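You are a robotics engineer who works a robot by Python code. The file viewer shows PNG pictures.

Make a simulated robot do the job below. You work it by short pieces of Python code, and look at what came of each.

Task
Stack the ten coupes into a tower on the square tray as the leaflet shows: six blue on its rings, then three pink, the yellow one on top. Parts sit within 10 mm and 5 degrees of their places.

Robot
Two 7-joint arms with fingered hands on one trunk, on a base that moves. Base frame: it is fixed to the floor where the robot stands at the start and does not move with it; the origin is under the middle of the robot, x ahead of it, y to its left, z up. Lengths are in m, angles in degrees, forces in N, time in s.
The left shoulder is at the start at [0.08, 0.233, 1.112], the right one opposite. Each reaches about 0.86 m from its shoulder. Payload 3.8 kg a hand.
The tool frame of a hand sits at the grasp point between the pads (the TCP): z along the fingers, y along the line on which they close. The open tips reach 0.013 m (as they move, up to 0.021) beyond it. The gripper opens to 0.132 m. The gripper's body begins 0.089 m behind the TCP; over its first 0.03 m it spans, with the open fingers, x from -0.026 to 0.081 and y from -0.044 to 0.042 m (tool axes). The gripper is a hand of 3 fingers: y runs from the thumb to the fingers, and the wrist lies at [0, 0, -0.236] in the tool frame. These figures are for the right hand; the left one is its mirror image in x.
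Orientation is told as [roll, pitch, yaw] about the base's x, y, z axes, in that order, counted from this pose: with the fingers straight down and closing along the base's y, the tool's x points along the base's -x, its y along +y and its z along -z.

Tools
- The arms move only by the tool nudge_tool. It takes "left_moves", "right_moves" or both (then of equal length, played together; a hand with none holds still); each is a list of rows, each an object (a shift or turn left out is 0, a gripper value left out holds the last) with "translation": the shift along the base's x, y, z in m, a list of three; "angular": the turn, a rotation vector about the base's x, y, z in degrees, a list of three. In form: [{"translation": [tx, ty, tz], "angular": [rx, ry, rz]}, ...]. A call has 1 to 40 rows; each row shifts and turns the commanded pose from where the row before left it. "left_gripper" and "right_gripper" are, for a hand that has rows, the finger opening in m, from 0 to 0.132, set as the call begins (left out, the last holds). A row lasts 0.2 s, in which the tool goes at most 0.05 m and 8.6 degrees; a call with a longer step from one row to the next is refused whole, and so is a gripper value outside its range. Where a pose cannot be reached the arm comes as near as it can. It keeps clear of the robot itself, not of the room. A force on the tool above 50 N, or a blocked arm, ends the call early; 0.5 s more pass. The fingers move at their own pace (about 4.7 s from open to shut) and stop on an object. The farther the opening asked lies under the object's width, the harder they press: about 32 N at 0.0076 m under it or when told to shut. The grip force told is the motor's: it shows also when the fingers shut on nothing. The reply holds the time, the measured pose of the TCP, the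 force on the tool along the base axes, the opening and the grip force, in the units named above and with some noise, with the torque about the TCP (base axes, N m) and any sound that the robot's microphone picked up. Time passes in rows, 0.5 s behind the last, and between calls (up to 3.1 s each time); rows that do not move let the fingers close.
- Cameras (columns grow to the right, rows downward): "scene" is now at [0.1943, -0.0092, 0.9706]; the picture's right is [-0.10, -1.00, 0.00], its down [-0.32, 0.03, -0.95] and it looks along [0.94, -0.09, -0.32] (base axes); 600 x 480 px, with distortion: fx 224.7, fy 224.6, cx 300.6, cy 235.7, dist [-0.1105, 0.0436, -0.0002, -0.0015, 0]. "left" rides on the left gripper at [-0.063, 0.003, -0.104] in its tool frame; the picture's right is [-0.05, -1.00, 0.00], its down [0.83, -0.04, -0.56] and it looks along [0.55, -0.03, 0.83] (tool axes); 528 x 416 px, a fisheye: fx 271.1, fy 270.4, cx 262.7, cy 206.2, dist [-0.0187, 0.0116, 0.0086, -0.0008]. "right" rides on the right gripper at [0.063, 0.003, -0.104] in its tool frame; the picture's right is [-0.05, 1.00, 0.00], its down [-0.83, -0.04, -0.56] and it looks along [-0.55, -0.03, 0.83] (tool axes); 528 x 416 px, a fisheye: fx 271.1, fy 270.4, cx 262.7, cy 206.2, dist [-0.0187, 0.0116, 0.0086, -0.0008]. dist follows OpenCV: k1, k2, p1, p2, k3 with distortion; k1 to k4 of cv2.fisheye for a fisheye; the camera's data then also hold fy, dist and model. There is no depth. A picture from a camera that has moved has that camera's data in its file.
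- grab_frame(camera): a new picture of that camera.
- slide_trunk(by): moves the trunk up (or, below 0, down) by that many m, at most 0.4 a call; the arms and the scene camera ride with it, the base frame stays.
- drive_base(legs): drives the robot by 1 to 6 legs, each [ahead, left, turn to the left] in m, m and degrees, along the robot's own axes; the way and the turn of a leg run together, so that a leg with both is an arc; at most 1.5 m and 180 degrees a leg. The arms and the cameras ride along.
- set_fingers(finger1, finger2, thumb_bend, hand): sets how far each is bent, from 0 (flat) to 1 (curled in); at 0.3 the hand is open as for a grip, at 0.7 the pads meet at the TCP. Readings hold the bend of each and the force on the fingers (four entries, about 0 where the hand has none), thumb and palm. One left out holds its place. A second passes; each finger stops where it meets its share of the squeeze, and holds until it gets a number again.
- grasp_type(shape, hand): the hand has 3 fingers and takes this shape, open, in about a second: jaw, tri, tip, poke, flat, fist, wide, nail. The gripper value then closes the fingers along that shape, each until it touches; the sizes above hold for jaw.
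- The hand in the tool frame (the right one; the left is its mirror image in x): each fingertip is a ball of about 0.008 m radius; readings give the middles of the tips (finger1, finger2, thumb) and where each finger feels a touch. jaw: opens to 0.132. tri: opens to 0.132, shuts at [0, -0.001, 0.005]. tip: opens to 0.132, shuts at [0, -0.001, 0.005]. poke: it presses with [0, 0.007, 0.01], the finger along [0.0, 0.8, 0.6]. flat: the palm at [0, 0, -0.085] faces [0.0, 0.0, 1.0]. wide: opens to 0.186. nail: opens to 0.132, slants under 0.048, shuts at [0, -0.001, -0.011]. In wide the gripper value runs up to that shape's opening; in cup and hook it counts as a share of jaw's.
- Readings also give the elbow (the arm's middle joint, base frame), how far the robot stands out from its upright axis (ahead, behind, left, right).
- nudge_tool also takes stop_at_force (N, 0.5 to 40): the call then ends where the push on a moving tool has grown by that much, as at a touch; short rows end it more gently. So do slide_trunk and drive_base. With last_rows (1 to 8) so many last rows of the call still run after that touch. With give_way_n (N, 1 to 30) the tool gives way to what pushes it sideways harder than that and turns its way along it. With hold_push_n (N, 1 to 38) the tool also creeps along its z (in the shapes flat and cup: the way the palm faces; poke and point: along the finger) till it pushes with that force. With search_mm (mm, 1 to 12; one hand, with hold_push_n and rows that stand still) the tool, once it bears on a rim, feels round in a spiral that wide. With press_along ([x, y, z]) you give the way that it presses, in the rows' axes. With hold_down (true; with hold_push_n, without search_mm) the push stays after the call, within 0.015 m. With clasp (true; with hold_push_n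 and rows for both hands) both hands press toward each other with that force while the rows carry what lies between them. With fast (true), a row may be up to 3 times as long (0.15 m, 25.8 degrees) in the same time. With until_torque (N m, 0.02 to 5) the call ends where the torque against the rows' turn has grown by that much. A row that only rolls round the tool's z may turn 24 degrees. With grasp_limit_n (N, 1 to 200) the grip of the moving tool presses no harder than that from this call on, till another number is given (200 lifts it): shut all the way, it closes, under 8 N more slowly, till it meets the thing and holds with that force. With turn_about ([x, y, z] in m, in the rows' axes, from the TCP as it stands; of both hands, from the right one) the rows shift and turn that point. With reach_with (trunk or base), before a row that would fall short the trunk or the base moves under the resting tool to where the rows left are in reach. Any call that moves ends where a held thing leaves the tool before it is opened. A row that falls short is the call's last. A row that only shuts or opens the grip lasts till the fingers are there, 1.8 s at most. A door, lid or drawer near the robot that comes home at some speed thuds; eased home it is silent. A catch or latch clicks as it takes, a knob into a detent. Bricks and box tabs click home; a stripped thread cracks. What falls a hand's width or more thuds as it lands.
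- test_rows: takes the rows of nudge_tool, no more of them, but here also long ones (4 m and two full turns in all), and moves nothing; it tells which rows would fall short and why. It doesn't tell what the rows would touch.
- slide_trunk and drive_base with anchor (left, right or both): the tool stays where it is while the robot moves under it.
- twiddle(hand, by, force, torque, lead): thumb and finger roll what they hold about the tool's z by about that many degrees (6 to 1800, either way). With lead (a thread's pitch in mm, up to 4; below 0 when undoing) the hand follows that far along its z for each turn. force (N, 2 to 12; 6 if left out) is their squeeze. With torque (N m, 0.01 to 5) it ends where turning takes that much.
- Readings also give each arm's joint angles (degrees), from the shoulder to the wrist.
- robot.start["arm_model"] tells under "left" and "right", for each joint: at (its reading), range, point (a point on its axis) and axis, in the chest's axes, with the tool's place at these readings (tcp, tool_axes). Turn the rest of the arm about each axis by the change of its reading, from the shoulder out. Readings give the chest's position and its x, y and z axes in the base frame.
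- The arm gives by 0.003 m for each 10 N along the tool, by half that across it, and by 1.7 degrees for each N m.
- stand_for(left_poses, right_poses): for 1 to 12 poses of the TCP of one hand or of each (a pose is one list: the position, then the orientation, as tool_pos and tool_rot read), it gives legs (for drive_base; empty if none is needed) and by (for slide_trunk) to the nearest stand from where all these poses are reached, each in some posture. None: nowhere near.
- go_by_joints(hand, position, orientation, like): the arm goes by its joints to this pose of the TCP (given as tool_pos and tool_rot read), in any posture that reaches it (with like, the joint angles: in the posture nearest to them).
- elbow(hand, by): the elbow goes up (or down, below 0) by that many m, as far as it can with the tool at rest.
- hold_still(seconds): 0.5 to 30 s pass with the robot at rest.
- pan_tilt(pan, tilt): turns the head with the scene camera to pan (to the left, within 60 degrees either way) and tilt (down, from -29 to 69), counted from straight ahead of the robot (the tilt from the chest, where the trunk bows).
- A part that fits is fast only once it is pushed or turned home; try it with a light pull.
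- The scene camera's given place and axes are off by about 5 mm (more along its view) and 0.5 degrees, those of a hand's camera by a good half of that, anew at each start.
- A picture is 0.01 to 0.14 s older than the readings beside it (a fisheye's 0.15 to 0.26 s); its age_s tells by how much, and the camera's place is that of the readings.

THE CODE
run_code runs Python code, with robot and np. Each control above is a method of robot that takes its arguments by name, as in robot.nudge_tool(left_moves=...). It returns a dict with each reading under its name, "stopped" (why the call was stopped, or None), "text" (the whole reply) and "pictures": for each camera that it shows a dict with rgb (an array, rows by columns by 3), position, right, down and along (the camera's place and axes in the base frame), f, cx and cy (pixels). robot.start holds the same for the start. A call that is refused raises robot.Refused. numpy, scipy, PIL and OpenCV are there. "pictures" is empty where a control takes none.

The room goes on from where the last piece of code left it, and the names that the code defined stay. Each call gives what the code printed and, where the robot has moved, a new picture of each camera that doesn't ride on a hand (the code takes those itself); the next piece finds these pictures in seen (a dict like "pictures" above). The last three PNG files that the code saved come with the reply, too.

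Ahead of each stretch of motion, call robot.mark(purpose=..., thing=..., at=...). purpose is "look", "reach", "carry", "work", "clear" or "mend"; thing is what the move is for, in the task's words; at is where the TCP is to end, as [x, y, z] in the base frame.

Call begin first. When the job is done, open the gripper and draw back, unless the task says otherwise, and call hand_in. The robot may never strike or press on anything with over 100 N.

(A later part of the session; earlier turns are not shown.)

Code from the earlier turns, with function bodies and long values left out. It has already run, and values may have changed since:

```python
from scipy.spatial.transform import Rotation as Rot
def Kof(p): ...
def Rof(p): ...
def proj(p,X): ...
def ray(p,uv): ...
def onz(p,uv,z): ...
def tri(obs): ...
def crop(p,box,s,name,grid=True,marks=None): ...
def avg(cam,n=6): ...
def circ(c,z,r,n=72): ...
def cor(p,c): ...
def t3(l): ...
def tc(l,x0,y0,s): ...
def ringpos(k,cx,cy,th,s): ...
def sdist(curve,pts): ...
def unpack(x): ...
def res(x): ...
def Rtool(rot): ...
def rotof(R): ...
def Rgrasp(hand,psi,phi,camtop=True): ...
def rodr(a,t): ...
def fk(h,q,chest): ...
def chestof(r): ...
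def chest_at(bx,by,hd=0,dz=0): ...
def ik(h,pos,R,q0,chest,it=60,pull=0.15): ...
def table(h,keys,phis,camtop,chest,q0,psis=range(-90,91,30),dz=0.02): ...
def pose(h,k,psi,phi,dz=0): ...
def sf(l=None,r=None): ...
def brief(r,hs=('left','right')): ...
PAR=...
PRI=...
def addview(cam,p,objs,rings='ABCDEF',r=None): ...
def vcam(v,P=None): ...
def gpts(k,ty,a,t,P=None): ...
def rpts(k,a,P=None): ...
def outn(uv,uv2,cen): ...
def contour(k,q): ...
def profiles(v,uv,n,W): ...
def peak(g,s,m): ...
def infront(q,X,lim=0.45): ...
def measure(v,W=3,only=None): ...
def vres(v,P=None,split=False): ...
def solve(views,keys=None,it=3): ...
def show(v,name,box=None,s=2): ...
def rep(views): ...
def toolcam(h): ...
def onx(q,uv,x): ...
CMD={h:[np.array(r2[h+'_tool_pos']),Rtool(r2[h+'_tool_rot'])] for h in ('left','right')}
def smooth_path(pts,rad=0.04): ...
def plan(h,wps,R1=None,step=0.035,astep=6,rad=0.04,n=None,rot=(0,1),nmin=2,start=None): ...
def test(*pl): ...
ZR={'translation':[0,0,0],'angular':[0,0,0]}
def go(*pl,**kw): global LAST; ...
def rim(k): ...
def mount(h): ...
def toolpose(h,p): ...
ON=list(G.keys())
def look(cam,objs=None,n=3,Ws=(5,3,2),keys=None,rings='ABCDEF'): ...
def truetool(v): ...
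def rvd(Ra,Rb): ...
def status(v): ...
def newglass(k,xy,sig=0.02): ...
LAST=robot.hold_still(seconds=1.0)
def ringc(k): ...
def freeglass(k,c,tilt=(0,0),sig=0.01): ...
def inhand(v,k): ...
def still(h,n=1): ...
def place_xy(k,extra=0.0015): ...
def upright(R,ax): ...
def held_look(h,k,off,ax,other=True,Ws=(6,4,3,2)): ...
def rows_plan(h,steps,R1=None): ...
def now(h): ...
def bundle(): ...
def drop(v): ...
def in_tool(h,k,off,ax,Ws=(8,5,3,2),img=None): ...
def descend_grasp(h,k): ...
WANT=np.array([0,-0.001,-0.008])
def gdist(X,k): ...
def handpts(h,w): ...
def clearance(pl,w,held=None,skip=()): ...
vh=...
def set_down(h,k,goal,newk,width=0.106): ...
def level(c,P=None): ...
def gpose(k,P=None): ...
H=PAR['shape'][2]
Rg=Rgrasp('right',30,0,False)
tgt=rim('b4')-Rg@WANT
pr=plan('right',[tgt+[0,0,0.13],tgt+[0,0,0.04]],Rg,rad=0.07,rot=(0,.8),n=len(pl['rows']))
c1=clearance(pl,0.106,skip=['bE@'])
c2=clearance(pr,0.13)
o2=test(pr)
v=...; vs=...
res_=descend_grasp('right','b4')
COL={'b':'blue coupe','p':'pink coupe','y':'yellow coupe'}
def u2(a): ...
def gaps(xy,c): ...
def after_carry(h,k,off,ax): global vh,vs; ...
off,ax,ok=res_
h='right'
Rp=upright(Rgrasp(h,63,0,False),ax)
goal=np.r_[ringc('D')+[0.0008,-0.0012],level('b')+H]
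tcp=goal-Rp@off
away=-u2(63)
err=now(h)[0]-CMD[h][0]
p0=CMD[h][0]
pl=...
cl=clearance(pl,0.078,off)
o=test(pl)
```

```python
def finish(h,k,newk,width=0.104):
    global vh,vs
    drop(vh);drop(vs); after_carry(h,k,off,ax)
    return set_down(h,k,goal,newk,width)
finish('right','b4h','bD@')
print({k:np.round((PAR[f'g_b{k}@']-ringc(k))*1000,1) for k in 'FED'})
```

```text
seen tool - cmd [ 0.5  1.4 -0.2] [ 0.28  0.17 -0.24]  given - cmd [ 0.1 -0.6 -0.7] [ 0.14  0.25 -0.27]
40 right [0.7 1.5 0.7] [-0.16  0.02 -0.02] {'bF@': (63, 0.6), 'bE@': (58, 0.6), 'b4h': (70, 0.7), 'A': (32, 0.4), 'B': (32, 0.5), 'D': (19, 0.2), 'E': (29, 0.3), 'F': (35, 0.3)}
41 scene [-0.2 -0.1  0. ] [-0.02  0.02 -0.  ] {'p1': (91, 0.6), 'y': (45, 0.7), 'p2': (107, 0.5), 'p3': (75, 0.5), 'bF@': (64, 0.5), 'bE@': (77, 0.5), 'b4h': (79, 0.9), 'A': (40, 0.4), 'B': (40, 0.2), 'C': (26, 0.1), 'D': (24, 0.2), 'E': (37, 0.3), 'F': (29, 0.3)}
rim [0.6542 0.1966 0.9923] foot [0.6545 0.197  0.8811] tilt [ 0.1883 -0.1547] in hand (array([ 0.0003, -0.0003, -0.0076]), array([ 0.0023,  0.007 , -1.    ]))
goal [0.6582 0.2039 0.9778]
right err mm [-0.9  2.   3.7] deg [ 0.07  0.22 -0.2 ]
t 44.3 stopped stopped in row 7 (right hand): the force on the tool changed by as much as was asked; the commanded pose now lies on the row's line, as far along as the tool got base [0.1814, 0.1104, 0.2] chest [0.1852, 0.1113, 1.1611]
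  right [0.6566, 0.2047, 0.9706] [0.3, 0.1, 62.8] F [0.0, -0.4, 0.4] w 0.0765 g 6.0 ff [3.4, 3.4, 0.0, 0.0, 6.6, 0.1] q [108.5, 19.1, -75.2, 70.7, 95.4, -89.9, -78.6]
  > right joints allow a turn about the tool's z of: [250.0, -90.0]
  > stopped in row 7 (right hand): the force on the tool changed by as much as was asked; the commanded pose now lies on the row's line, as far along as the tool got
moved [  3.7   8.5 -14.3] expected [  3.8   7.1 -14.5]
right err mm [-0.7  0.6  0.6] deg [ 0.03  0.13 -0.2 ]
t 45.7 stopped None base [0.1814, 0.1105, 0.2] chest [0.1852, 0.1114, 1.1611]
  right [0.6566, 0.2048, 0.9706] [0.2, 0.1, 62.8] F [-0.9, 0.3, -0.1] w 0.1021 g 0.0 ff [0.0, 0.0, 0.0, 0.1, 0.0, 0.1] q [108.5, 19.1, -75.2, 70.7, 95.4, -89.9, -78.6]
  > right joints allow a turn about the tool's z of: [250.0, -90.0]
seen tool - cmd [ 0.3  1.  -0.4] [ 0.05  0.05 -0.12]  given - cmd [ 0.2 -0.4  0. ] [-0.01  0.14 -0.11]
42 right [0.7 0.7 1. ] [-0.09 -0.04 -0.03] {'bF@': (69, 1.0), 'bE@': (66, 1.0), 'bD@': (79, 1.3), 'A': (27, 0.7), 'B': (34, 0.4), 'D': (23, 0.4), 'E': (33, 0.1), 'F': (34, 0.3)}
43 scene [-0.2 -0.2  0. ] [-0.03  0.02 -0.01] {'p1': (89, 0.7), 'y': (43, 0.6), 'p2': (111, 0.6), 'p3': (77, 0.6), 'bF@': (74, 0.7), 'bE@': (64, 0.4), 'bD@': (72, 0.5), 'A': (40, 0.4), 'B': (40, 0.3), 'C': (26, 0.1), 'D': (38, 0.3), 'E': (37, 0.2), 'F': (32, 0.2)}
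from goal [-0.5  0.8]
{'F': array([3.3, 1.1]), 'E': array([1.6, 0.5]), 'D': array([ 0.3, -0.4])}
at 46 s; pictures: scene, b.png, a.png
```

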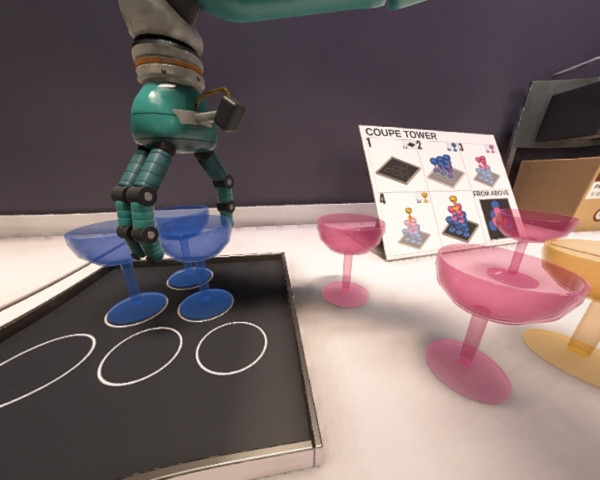

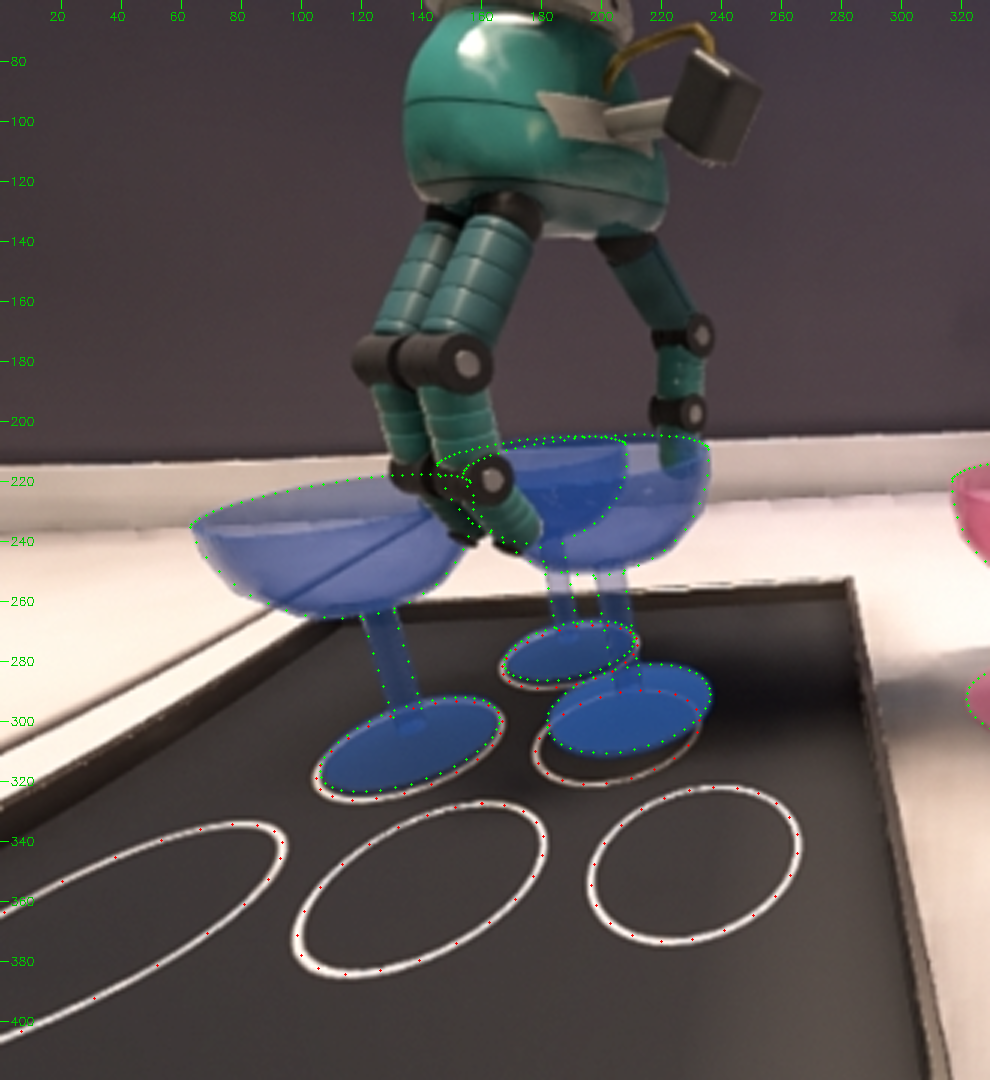

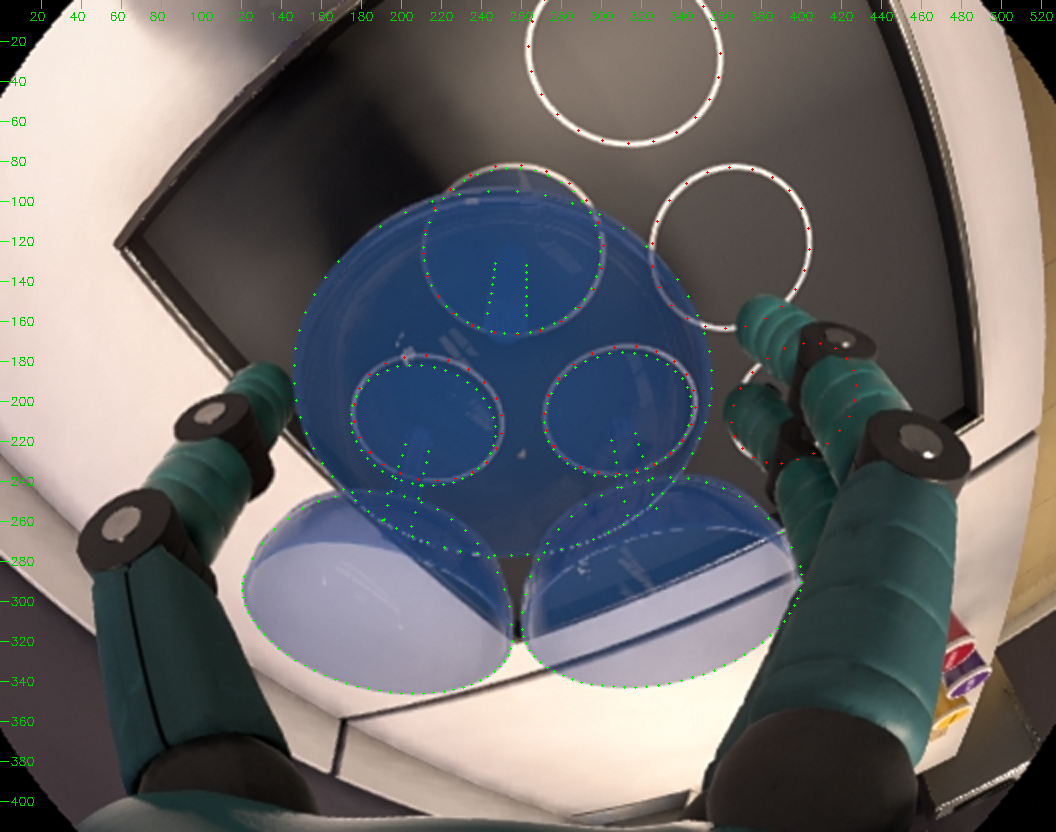

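```python
def to_pre(h,k,psi,phi=0,via=None,up=0.075,w=0.104,step=0.042,rad=0.05,rot=(.15,.85),skip=()):
    global v
    p0=CMD[h][0]; Rg=Rgrasp(h,psi,phi,h=='left'); tgt=rim(k)-Rg@WANT; err=now(h)[0]-p0
    wps=[p0+[0,0,up]]+(via or [])+[tgt-Rg[:,2]*0.085,tgt-Rg[:,2]*0.04-err]
    pl=plan(h,wps,Rg,rad=rad,rot=rot,step=step); pl['rows']+=[ZR]
    cl=clearance(pl,w); o=test(pl)
    if 'every row' in o['text'] and min(cl[:2])>1 and min(cl[2:])>15:
        robot.mark(purpose='reach',thing=COL[k[0]],at=[float(x) for x in tgt]); r=go(pl)
        v=look(h,n=2); vs=look('scene',n=2); bundle(); status(v); rep([vs]); print(rim(k)); report(); show(v,'a.png'); return True
    print('NOT MOVED')
def ideal(k):
    n=k[1:-1]
    if k[0]=='b': return ringc(n)
    if k[0]=='y': return PAR['tray'][:2].copy()
    return np.mean([ringc(c) for c in {'F':'DEF','C':'BCE','A':'ABD'}[n]],0)
def report(): print({k:tuple(float(x) for x in np.round((PAR['g_'+k]-ideal(k))*1000,1)) for k in ON if '@' in k})
WANT=np.array([0,-0.0005,-0.008])
to_pre('right','b1',0)
```

```text
bD@:9 bD@:10 bD@:30 bD@:53 bD@:61 p2:61 p2:61 p2:62 p1:64 p1:62 p1:62 p1:62 y:63 y:63 b1:63 b1:55 b1:36 b1:24
every row is in reach
right fingertips at the last pose, as now bent (base frame): [[0.495, -0.283, 0.998], [0.519, -0.283, 0.998], [0.507, -0.404, 0.999]]
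right err mm [ 0.9  1.5 -0.3] deg [0.2 0.3 0.1]
t 49.7 stopped None base [0.1814, 0.1105, 0.2] chest [0.1849, 0.1113, 1.1613]
  right [0.5069, -0.3412, 1.0031] [0.2, 0.3, 0.1] F [0.6, -0.5, 0.0] w 0.1024 g 0.0 ff [0.0, 0.0, 0.0, 0.1, 0.0, 0.0] q [81.6, 117.8, -70.8, 120.4, 108.2, -80.1, -67.5]
  > right joints allow a turn about the tool's z of: [240.0, -100.0]
shape [0.0342 0.0438 0.1112 0.0456 0.0055] tray [0.6296 0.2482 0.0483 0.0896 0.8653 0.0352] zt [0.8597 0.0008 0.    ] 
cams [-0.0001  0.001  -0.0002 -0.0048 -0.0031  0.0036] [ 0.0052  0.0005  0.0043  0.003  -0.0001 -0.0009] [ 0.0003  0.0017  0.0123 -0.0046  0.0008  0.0044]
seen tool - cmd [ 1.3 -0.4  5. ] [0.24 0.33 0.04]  given - cmd [ 0.8 -0.3 -0.6] [0.2  0.36 0.05]
44 right [-0.1  3.4 -4.4] [-0.02  0.03  0.03] {'p1': (56, 0.6), 'y': (54, 0.6), 'p2': (61, 0.4), 'p3': (93, 0.7), 'b1': (97, 0.5), 'b3': (40, 0.6), 'b2': (80, 0.6)}
45 scene [-0. -0.  0.] [ 0.01  0.   -0.  ] {'p1': (92, 0.5), 'y': (38, 0.5), 'p2': (109, 0.5), 'p3': (81, 0.6), 'bF@': (92, 0.7), 'bE@': (83, 0.5), 'bD@': (81, 0.5), 'A': (40, 0.3), 'B': (40, 0.3), 'C': (26, 0.1), 'D': (38, 0.2), 'E': (37, 0.2), 'F': (35, 0.3)}
[ 0.5064 -0.3436  0.9709]
{'bF@': (3.3, 1.1), 'bE@': (1.6, 0.3), 'bD@': (0.3, -0.4)}
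at 50 s; pictures: scene, a.png
```

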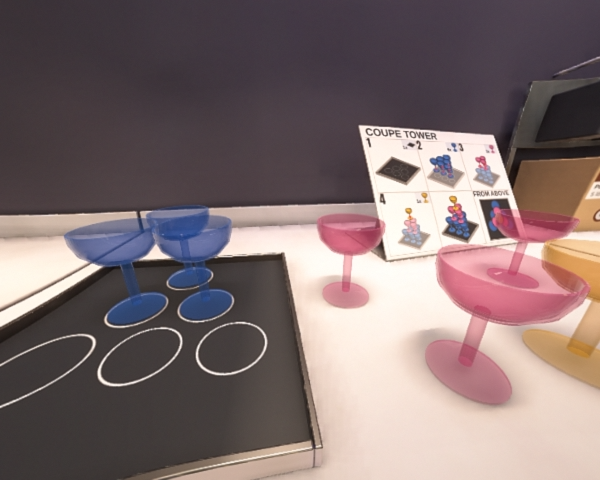

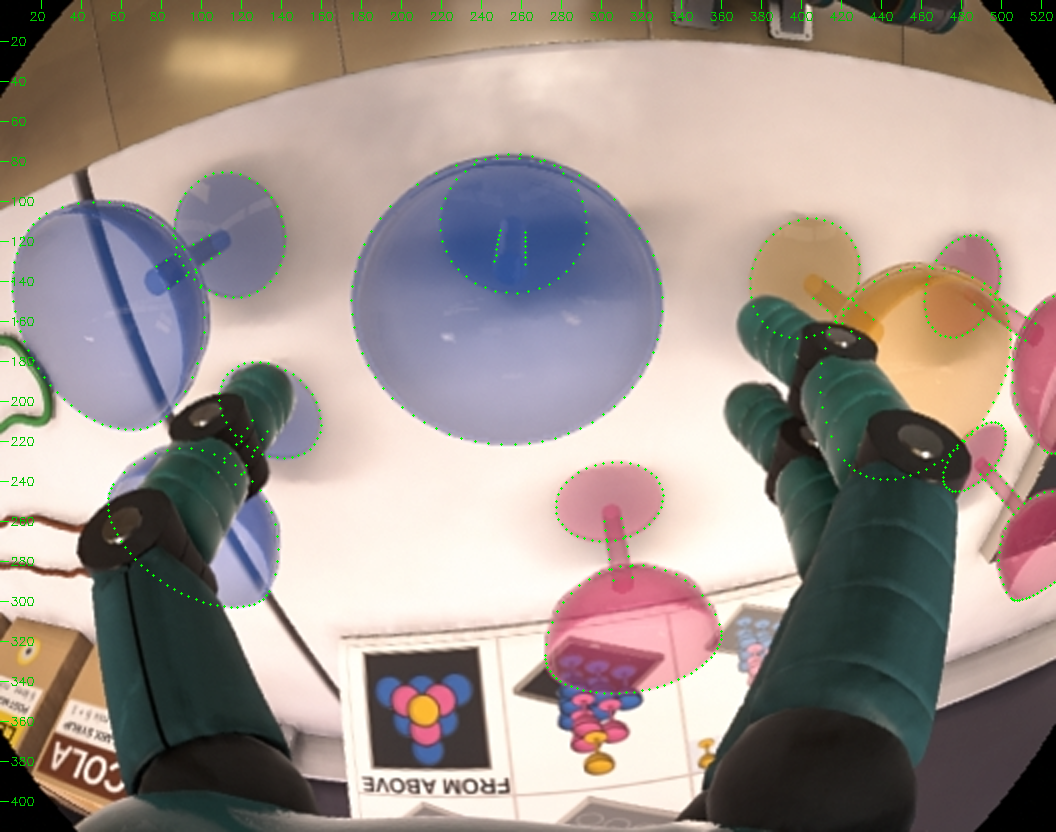

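```python
def loosen(v): PRI[f"v{v['i']}"]=(np.zeros(6),np.r_[.001,.005,.005,[np.radians(.15)]*3])
loosen(v)
_look=look
def look(cam,objs=None,n=3,Ws=(5,3,2),keys=None,rings='ABCDEF'):
    v=addview(cam,avg(cam,n),ON if objs is None else objs,rings=rings,r=LAST)
    if cam=='right': loosen(v); Ws=(8,)+tuple(Ws)
    for W in Ws:
        measure(v,W); solve([v],[f"v{v['i']}"]+(keys or []),it=2)
    return v
def descend_grasp(h,k):
    t,R=now(h); o,a,ok=in_tool(h,k,R.T@(rim(k)-t)+[0,0,.003],R[2])
    e=o-R.T@(rim(k)-t)
    if not ok or np.linalg.norm(e[:2])>0.003 or abs(e[2]-0.003)>0.007: print('not as expected',e); return None
    d=rim(k)+R@(e*[.6,.6,0])-R@WANT-t
    pl=rows_plan(h,[d*f for f in (.25,.35,.25,.12,.03)]); r=go(pl)
    if r['stopped']: return None
    o,a,ok=in_tool(h,k,WANT,a)
    e=o-WANT
    if not ok or np.abs(e).max()>0.006: print('off',e); return None
    if abs(e[1])>0.0015 or abs(e[0])>0.002: pl=rows_plan(h,[R@(e*[1,1,0])]+[[0,0,0]]*7)
    else: pl=still(h)
    r=go(pl,**{h+'_gripper':0.0},grasp_limit_n=6); print(r[h+'_fingertips'],r.get(h+'_touch'))
    return in_tool(h,k,WANT,a,img='a.png')
bundle()
res_=descend_grasp('right','b1')
```

```text
shape [0.0342 0.0438 0.1112 0.0457 0.0055] tray [0.6297 0.2482 0.0486 0.0896 0.8658 0.0352] zt [0.8602 0.0008 0.    ] 
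cams [-0.0001  0.001  -0.0006 -0.0048 -0.003   0.0034] [ 0.0052  0.0003  0.0048  0.0029 -0.     -0.0012] [ 0.0003  0.0012  0.0123 -0.0046  0.0006  0.0043]
in tool [ 0.7 -0.6 38. ] tilt [-0.09  0.11] n 96 res 0.46
right err mm [ 2.6  1.8 -0. ] deg [ 0.2  0.2 -0. ]
t 50.9 stopped None base [0.1814, 0.1105, 0.2] chest [0.1849, 0.1114, 1.1614]
  right [0.508, -0.3409, 0.9639] [0.2, 0.2, 0.0] F [0.0, 0.8, -0.6] w 0.1024 g 0.0 ff [0.0, 0.0, 0.0, 0.0, 0.0, 0.0] q [77.7, 116.5, -73.9, 121.7, 104.6, -73.5, -66.5]
  > right joints allow a turn about the tool's z of: [230.0, -100.0]
in tool [-0.4  0.9 -7.5] tilt [-0.13  0.1 ] n 90 res 0.48
right err mm [2.5 1.8 0.1] deg [ 0.2  0.3 -0. ]
t 52.8 stopped None base [0.1814, 0.1104, 0.2] chest [0.1849, 0.1113, 1.1614]
  right [0.5079, -0.3409, 0.964] [0.2, 0.3, 0.0] F [0.0, 0.0, -0.1] w 0.0771 g 5.5 ff [3.1, 3.0, 0.1, 0.0, 6.0, 0.0] q [77.7, 116.5, -73.9, 121.8, 104.6, -73.5, -66.5]
  > right joints allow a turn about the tool's z of: [230.0, -100.0]
[[0.0122, 0.0458, 0.0045], [-0.0118, 0.0447, 0.0052], [0.0003, -0.0502, 0.0042]] [[0.0091, 0.0401, 0.0044], [-0.0094, 0.0398, 0.0035], [0.0004, -0.043, -0.0053]]
in tool [-0.6  0.1 -8.6] tilt [-0.05  0.08] n 76 res 0.41
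at 53 s; pictures: scene, a.png
```

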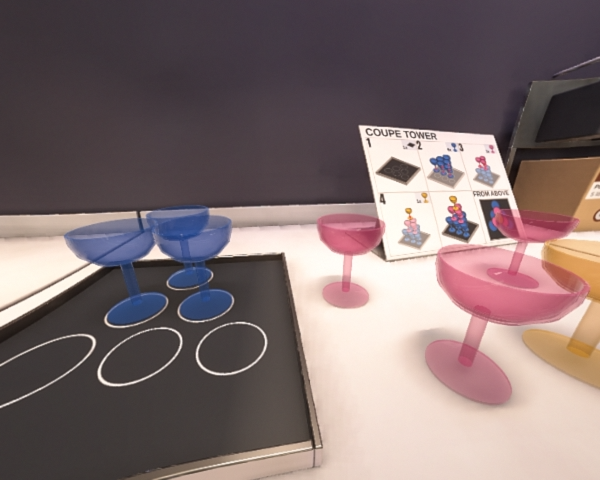

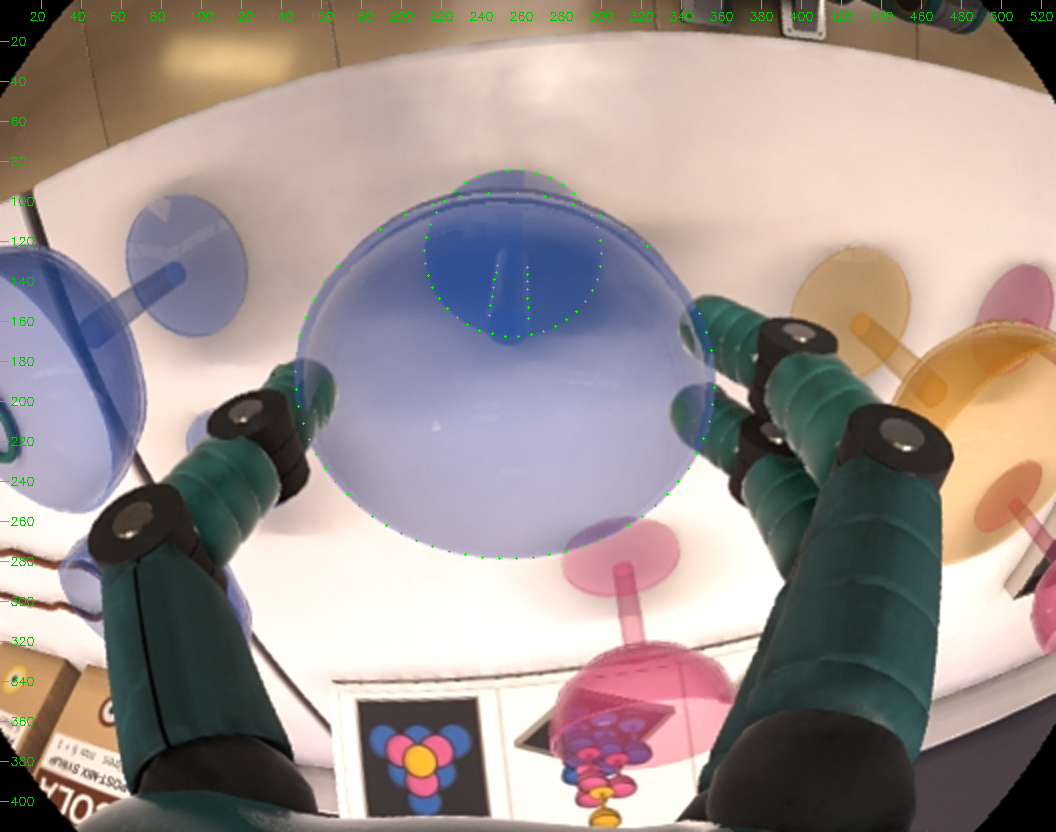

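```python
def ease(pl):
    last=pl['rows'].pop()
    for f in (.68,.26,.06): pl['rows'].append({k:[x*f for x in v_] for k,v_ in last.items()})
    return pl
def carry(h,k,xy,psi,phi,lift,via,awayang,rad=0.06,back=0.05,high=0.14,rot=(.1,.8),step=0.04,force=False):
    global off,ax,goal,pl
    off,ax,ok=res_
    if k in ON: ON.remove(k)
    Rp=upright(Rgrasp(h,psi,phi,h=='left'),ax); goal=np.r_[xy,level(k[0])+PAR['shape'][2]]; tcp=goal-Rp@off; print('gaps',gaps(goal,k[0]))
    away=u2(awayang); err=now(h)[0]-CMD[h][0]; p0=CMD[h][0]
    pl=ease(plan(h,[p0+[0,0,lift]]+via+[tcp+away*back+[0,0,high],tcp+away*0.007+[0,0,0.015]-err],Rp,rad=rad,step=step,rot=rot))
    cl=clearance(pl,0.078,off); o=test(pl)
    if 'every row' in o['text'] and min(cl[:-4])>16 and min(cl)>7:
        robot.mark(purpose='carry',thing=COL[k[0]],at=[float(x) for x in tcp]); r=go(pl)
        after_carry(h,k+'h',off,ax); return True
    print('NOT MOVED')
carry('right','b1',ringc('B')+[-0.0013,-0.0001],3,0,0.145,[np.array([0.57,0.08,1.108])],205,back=0.04,high=0.10)
```

```text
gaps {'bE@': 4.6, 'bD@': 3.6}
b2:41 b2:46 b2:57 y:71 y:53 y:35 y:35 y:35 y:35 p1:34 p1:34 p1:34 p1:34 p1:35 p2:49 bD@:55 bD@:37 bD@:32 bD@:32 bD@:36 bD@:18 bD@:11
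every row is in reach
right fingertips at the last pose, as now bent (base frame): [[0.555, 0.288, 0.979], [0.579, 0.288, 0.979], [0.572, 0.193, 0.979]]
right err mm [ 0.2 -0.4 -0.1] deg [ 0.19  0.15 -0.  ]
t 57.9 stopped None base [0.1814, 0.1105, 0.2] chest [0.1852, 0.1114, 1.161]
  right [0.5689, 0.2425, 0.9835] [0.4, 0.5, 3.0] F [0.1, 0.4, -0.3] w 0.077 g 6.0 ff [3.4, 3.3, 0.0, 0.1, 6.4, 0.0] q [113.4, 17.2, -76.5, 83.6, 99.8, -87.4, -2.8]
  > right joints allow a turn about the tool's z of: [180.0, -170.0]
seen tool - cmd [ 0.4 -0.9  0.3] [ 0.05  0.27 -0.11]  given - cmd [ 0.7 -1.2  1.6] [-0.02  0.28  0.  ]
49 right [ 0.4 -1.   0.9] [-0.01 -0.    0.13] {'p1': (11, 1.0), 'p2': (63, 0.4), 'bF@': (69, 0.7), 'bE@': (48, 1.1), 'bD@': (80, 0.7), 'b1h': (61, 0.7), 'A': (27, 0.3), 'B': (7, 0.3), 'C': (30, 0.2), 'D': (22, 0.3), 'E': (23, 0.2), 'F': (15, 0.6)}
50 scene [-0.  -0.1  0. ] [-0.01  0.01  0.01] {'p1': (90, 0.6), 'y': (42, 0.7), 'p2': (109, 0.5), 'p3': (79, 0.6), 'bF@': (68, 0.6), 'bE@': (72, 0.5), 'bD@': (77, 0.5), 'b1h': (71, 0.6), 'A': (40, 0.2), 'B': (27, 0.4), 'C': (26, 0.1), 'D': (38, 0.2), 'E': (34, 0.2), 'F': (34, 0.2)}
rim [0.5695 0.2419 0.992 ] foot [0.569  0.2418 0.8809] tilt [-0.0705  0.2831] in hand (array([-0.0004, -0.    , -0.0081]), array([ 0.0059,  0.0058, -1.    ]))
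goal [0.5767 0.2456 0.9777]
at 58 s; pictures: scene, a.png, b.png
```

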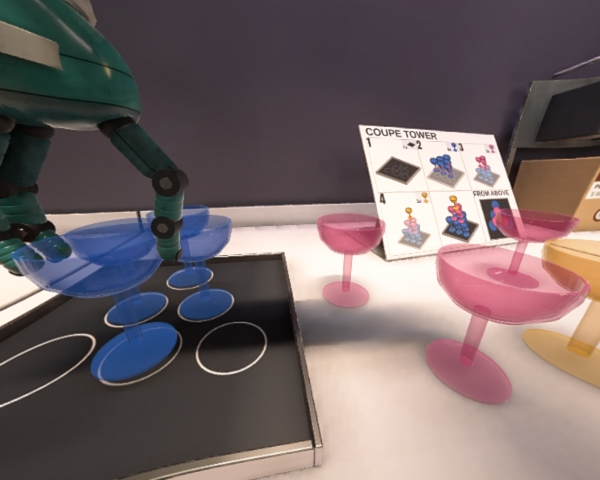

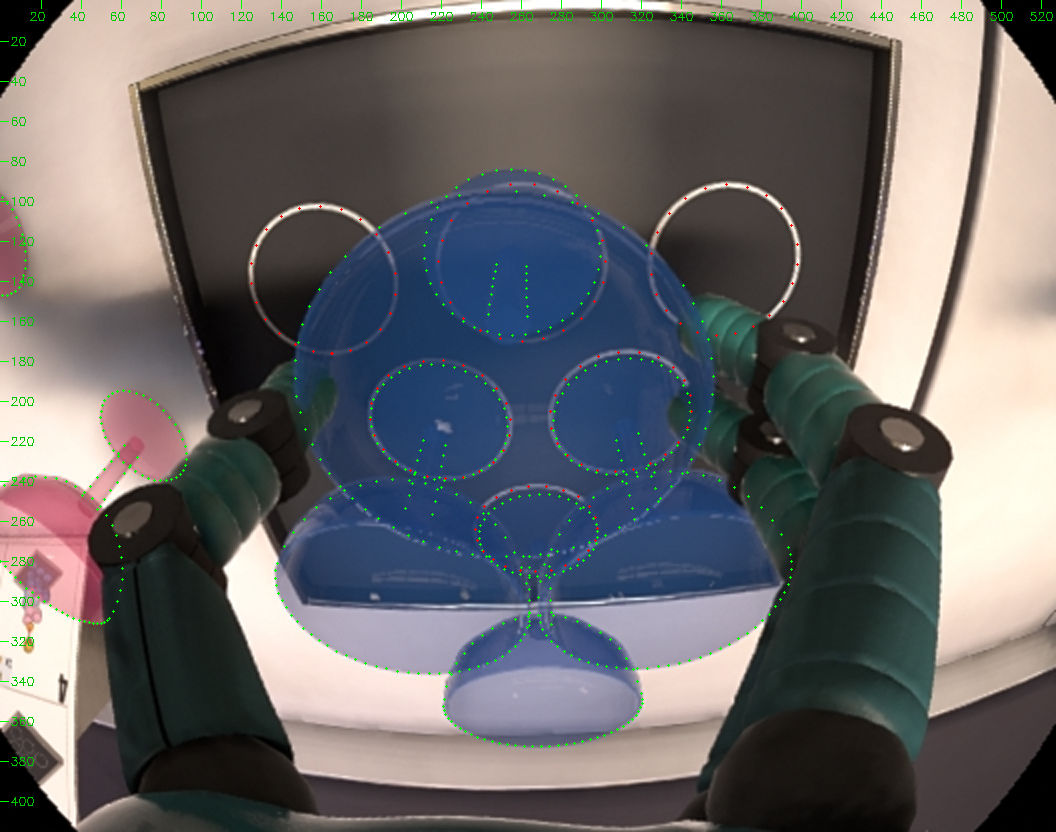

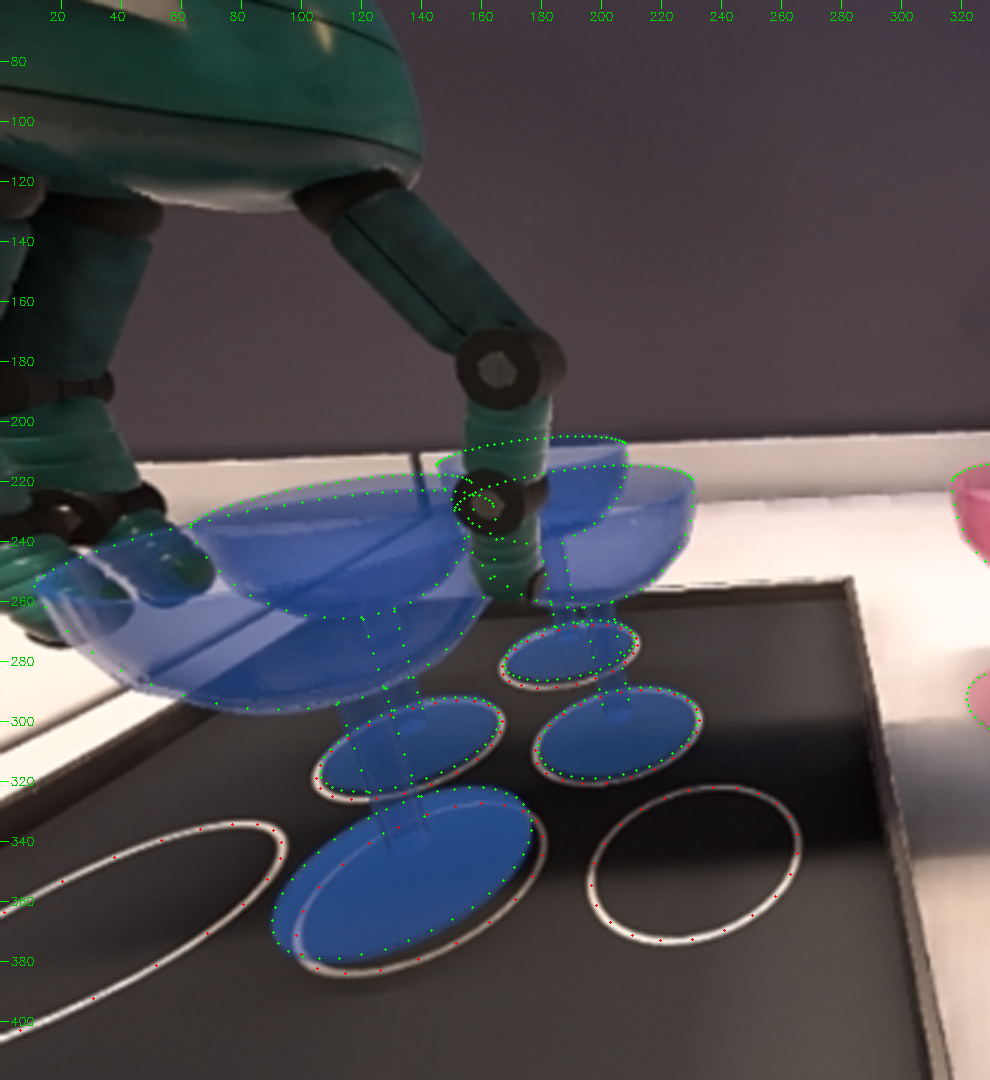

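```python
finish('right','b1h','bB@'); report()
```

```text
seen tool - cmd [ 0.4 -0.8  0.3] [ 0.04  0.28 -0.12]  given - cmd [ 0.7 -1.2  1.6] [-0.02  0.28  0.  ]
51 right [ 0.4 -0.9  0.9] [ 0.01 -0.01  0.13] {'p1': (12, 1.9), 'p2': (63, 0.4), 'bF@': (72, 0.6), 'bE@': (53, 1.2), 'bD@': (82, 0.7), 'b1h': (62, 0.6), 'A': (27, 0.2), 'B': (6, 0.3), 'C': (29, 0.2), 'D': (21, 0.2), 'E': (23, 0.2), 'F': (15, 0.5)}
52 scene [-0.  -0.1  0. ] [-0.01  0.01  0.01] {'p1': (91, 0.6), 'y': (43, 0.6), 'p2': (109, 0.5), 'p3': (79, 0.6), 'bF@': (67, 0.7), 'bE@': (74, 0.5), 'bD@': (78, 0.5), 'b1h': (71, 0.6), 'A': (40, 0.2), 'B': (27, 0.4), 'C': (26, 0.1), 'D': (38, 0.2), 'E': (34, 0.2), 'F': (34, 0.2)}
rim [0.5695 0.2419 0.992 ] foot [0.5689 0.2418 0.8809] tilt [-0.0568  0.3063] in hand (array([-0.0004, -0.0001, -0.0081]), array([ 0.0058,  0.0054, -1.    ]))
goal [0.5767 0.2456 0.9777]
right err mm [ 1.1 -0.4  4.2] deg [ 0.19  0.15 -0.3 ]
t 60.1 stopped stopped in row 8 (right hand): the force on the tool changed by as much as was asked; the commanded pose now lies on the row's line, as far along as the tool got base [0.1814, 0.1105, 0.2] chest [0.1848, 0.1113, 1.1614]
  right [0.5773, 0.2462, 0.97] [0.4, 0.5, 2.7] F [0.9, 0.5, 0.8] w 0.077 g 6.3 ff [3.3, 3.2, 0.1, 0.0, 6.5, 0.0] q [112.8, 16.1, -78.4, 81.4, 99.4, -85.6, -4.4]
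  > right joints allow a turn about the tool's z of: [180.0, -160.0]
  > stopped in row 8 (right hand): the force on the tool changed by as much as was asked; the commanded pose now lies on the row's line, as far along as the tool got
moved [  8.2   3.4 -16. ] expected [  7.5   3.7 -14.3]
right err mm [ 0.4 -0.   0.7] deg [ 0.19  0.15 -0.3 ]
t 61.4 stopped None base [0.1814, 0.1105, 0.2] chest [0.1849, 0.1114, 1.1615]
  right [0.5773, 0.2462, 0.9699] [0.4, 0.5, 2.7] F [-0.4, 0.0, 0.1] w 0.102 g 0.1 ff [0.1, 0.0, 0.2, 0.0, 0.0, 0.0] q [112.8, 16.1, -78.4, 81.4, 99.4, -85.6, -4.4]
  > right joints allow a turn about the tool's z of: [180.0, -160.0]
seen tool - cmd [ 0.  -0.6 -0.1] [ 0.04  0.31 -0.16]  given - cmd [ 0.7 -1.2 -0.1] [ 0.06  0.18 -0.04]
53 right [ 0.8 -0.3 -0.3] [ 0.13 -0.09  0.09] {'p2': (67, 0.4), 'bF@': (70, 0.6), 'bE@': (55, 1.4), 'bD@': (87, 0.9), 'bB@': (81, 1.3), 'A': (28, 0.2), 'B': (18, 0.6), 'C': (33, 0.3), 'D': (19, 0.3), 'E': (26, 0.4), 'F': (16, 0.7)}
54 scene [-0.2  0.   0. ] [0.01 0.02 0.  ] {'p1': (90, 0.5), 'y': (42, 0.6), 'p2': (107, 0.4), 'p3': (82, 0.6), 'bF@': (57, 0.8), 'bE@': (70, 0.5), 'bD@': (69, 0.5), 'bB@': (71, 0.9), 'A': (40, 0.3), 'B': (38, 0.4), 'C': (26, 0.1), 'D': (37, 0.2), 'E': (31, 0.2), 'F': (31, 0.4)}
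from goal [0.4 0. ]
{'bF@': (3.2, 1.1), 'bE@': (1.6, 0.3), 'bD@': (0.3, -0.4), 'bB@': (-0.9, -0.1)}
at 61 s; pictures: scene, b.png, a.png
```

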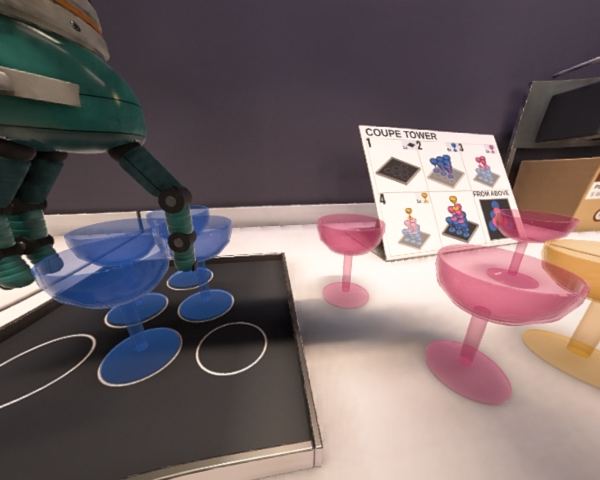

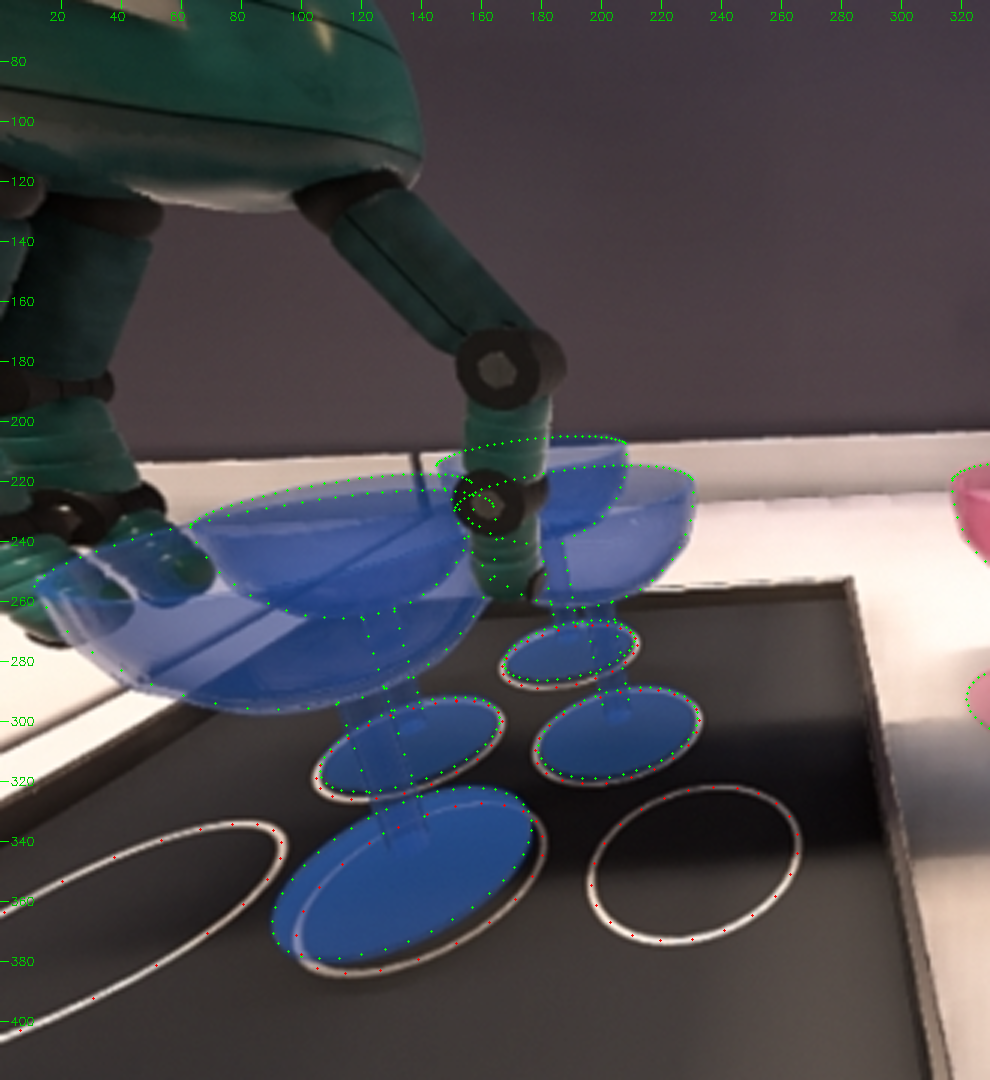

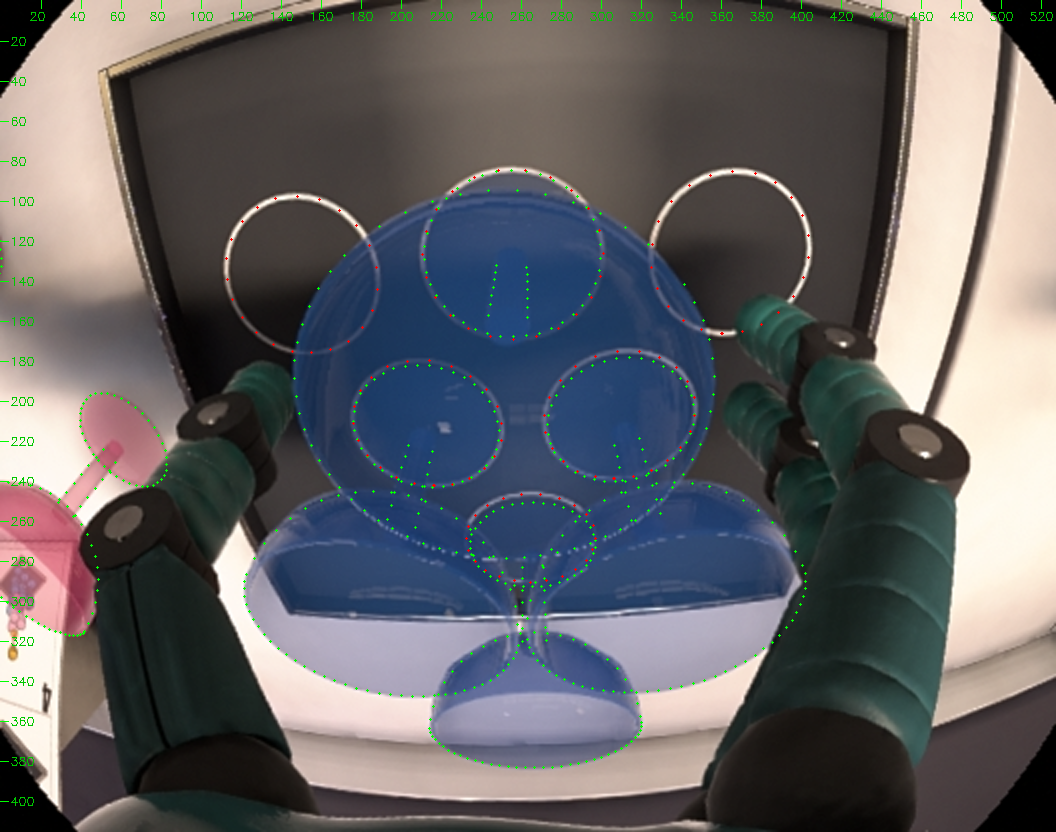

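```python
if to_pre('right','b2',-12,via=[np.array([0.585,0.05,1.05])]):
    show(v,'b.png')
```

```text
bB@:9 bB@:11 bB@:29 bB@:51 bB@:55 bB@:59 bD@:70 p1:65 p1:65 p1:65 y:65 y:64 y:64 y:64 y:64 y:64 y:70 b2:64 b2:64 b2:55 b2:36 b2:24
every row is in reach
right fingertips at the last pose, as now bent (base frame): [[0.495, -0.427, 0.999], [0.518, -0.432, 0.999], [0.481, -0.548, 1.0]]
right err mm [ 0.5  0.6 -1.7] deg [-0.06  0.22 -0.1 ]
t 66.2 stopped None base [0.1814, 0.1105, 0.2] chest [0.1848, 0.1113, 1.1615]
  right [0.4945, -0.488, 1.0018] [-0.1, 0.2, -12.1] F [-0.4, 0.7, -0.5] w 0.1024 g 0.0 ff [0.0, 0.1, 0.0, 0.1, 0.0, 0.1] q [84.1, 121.3, -83.1, 97.4, 110.0, -79.9, -84.0]
  > right joints allow a turn about the tool's z of: [250.0, -90.0]
shape [0.0341 0.0438 0.1112 0.0458 0.0055] tray [0.6297 0.2481 0.0484 0.0895 0.866  0.0351] zt [0.8603 0.0007 0.    ] 
cams [ 0.      0.0011 -0.0006 -0.0048 -0.0031  0.0034] [ 0.0053  0.0002  0.0049  0.0032 -0.0003 -0.0007] [ 0.0002  0.001   0.0124 -0.0047  0.0009  0.0043]
seen tool - cmd [ 0.  -0.5  3.2] [ 0.02  0.18 -0.03]  given - cmd [-0.1 -0.5 -1.9] [-0.06  0.24  0.05]
55 right [ 0.   2.8 -4.2] [-0.03  0.04  0.12] {'y': (37, 0.8), 'p3': (25, 0.8), 'b3': (86, 0.5), 'b2': (90, 0.6)}
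56 scene [-0.1 -0.1  0. ] [-0.01  0.   -0.  ] {'p1': (94, 0.5), 'y': (42, 0.6), 'p2': (109, 0.5), 'p3': (77, 0.5), 'bF@': (86, 0.7), 'bE@': (72, 0.5), 'bD@': (82, 0.5), 'bB@': (81, 0.8), 'A': (40, 0.2), 'B': (39, 0.5), 'C': (26, 0.1), 'D': (37, 0.2), 'E': (33, 0.2), 'F': (35, 0.4)}
[ 0.4946 -0.4902  0.9715]
{'bF@': (3.2, 1.1), 'bE@': (1.5, 0.3), 'bD@': (0.3, -0.3), 'bB@': (-0.8, -0.1)}
at 66 s; pictures: scene, a.png, b.png
```

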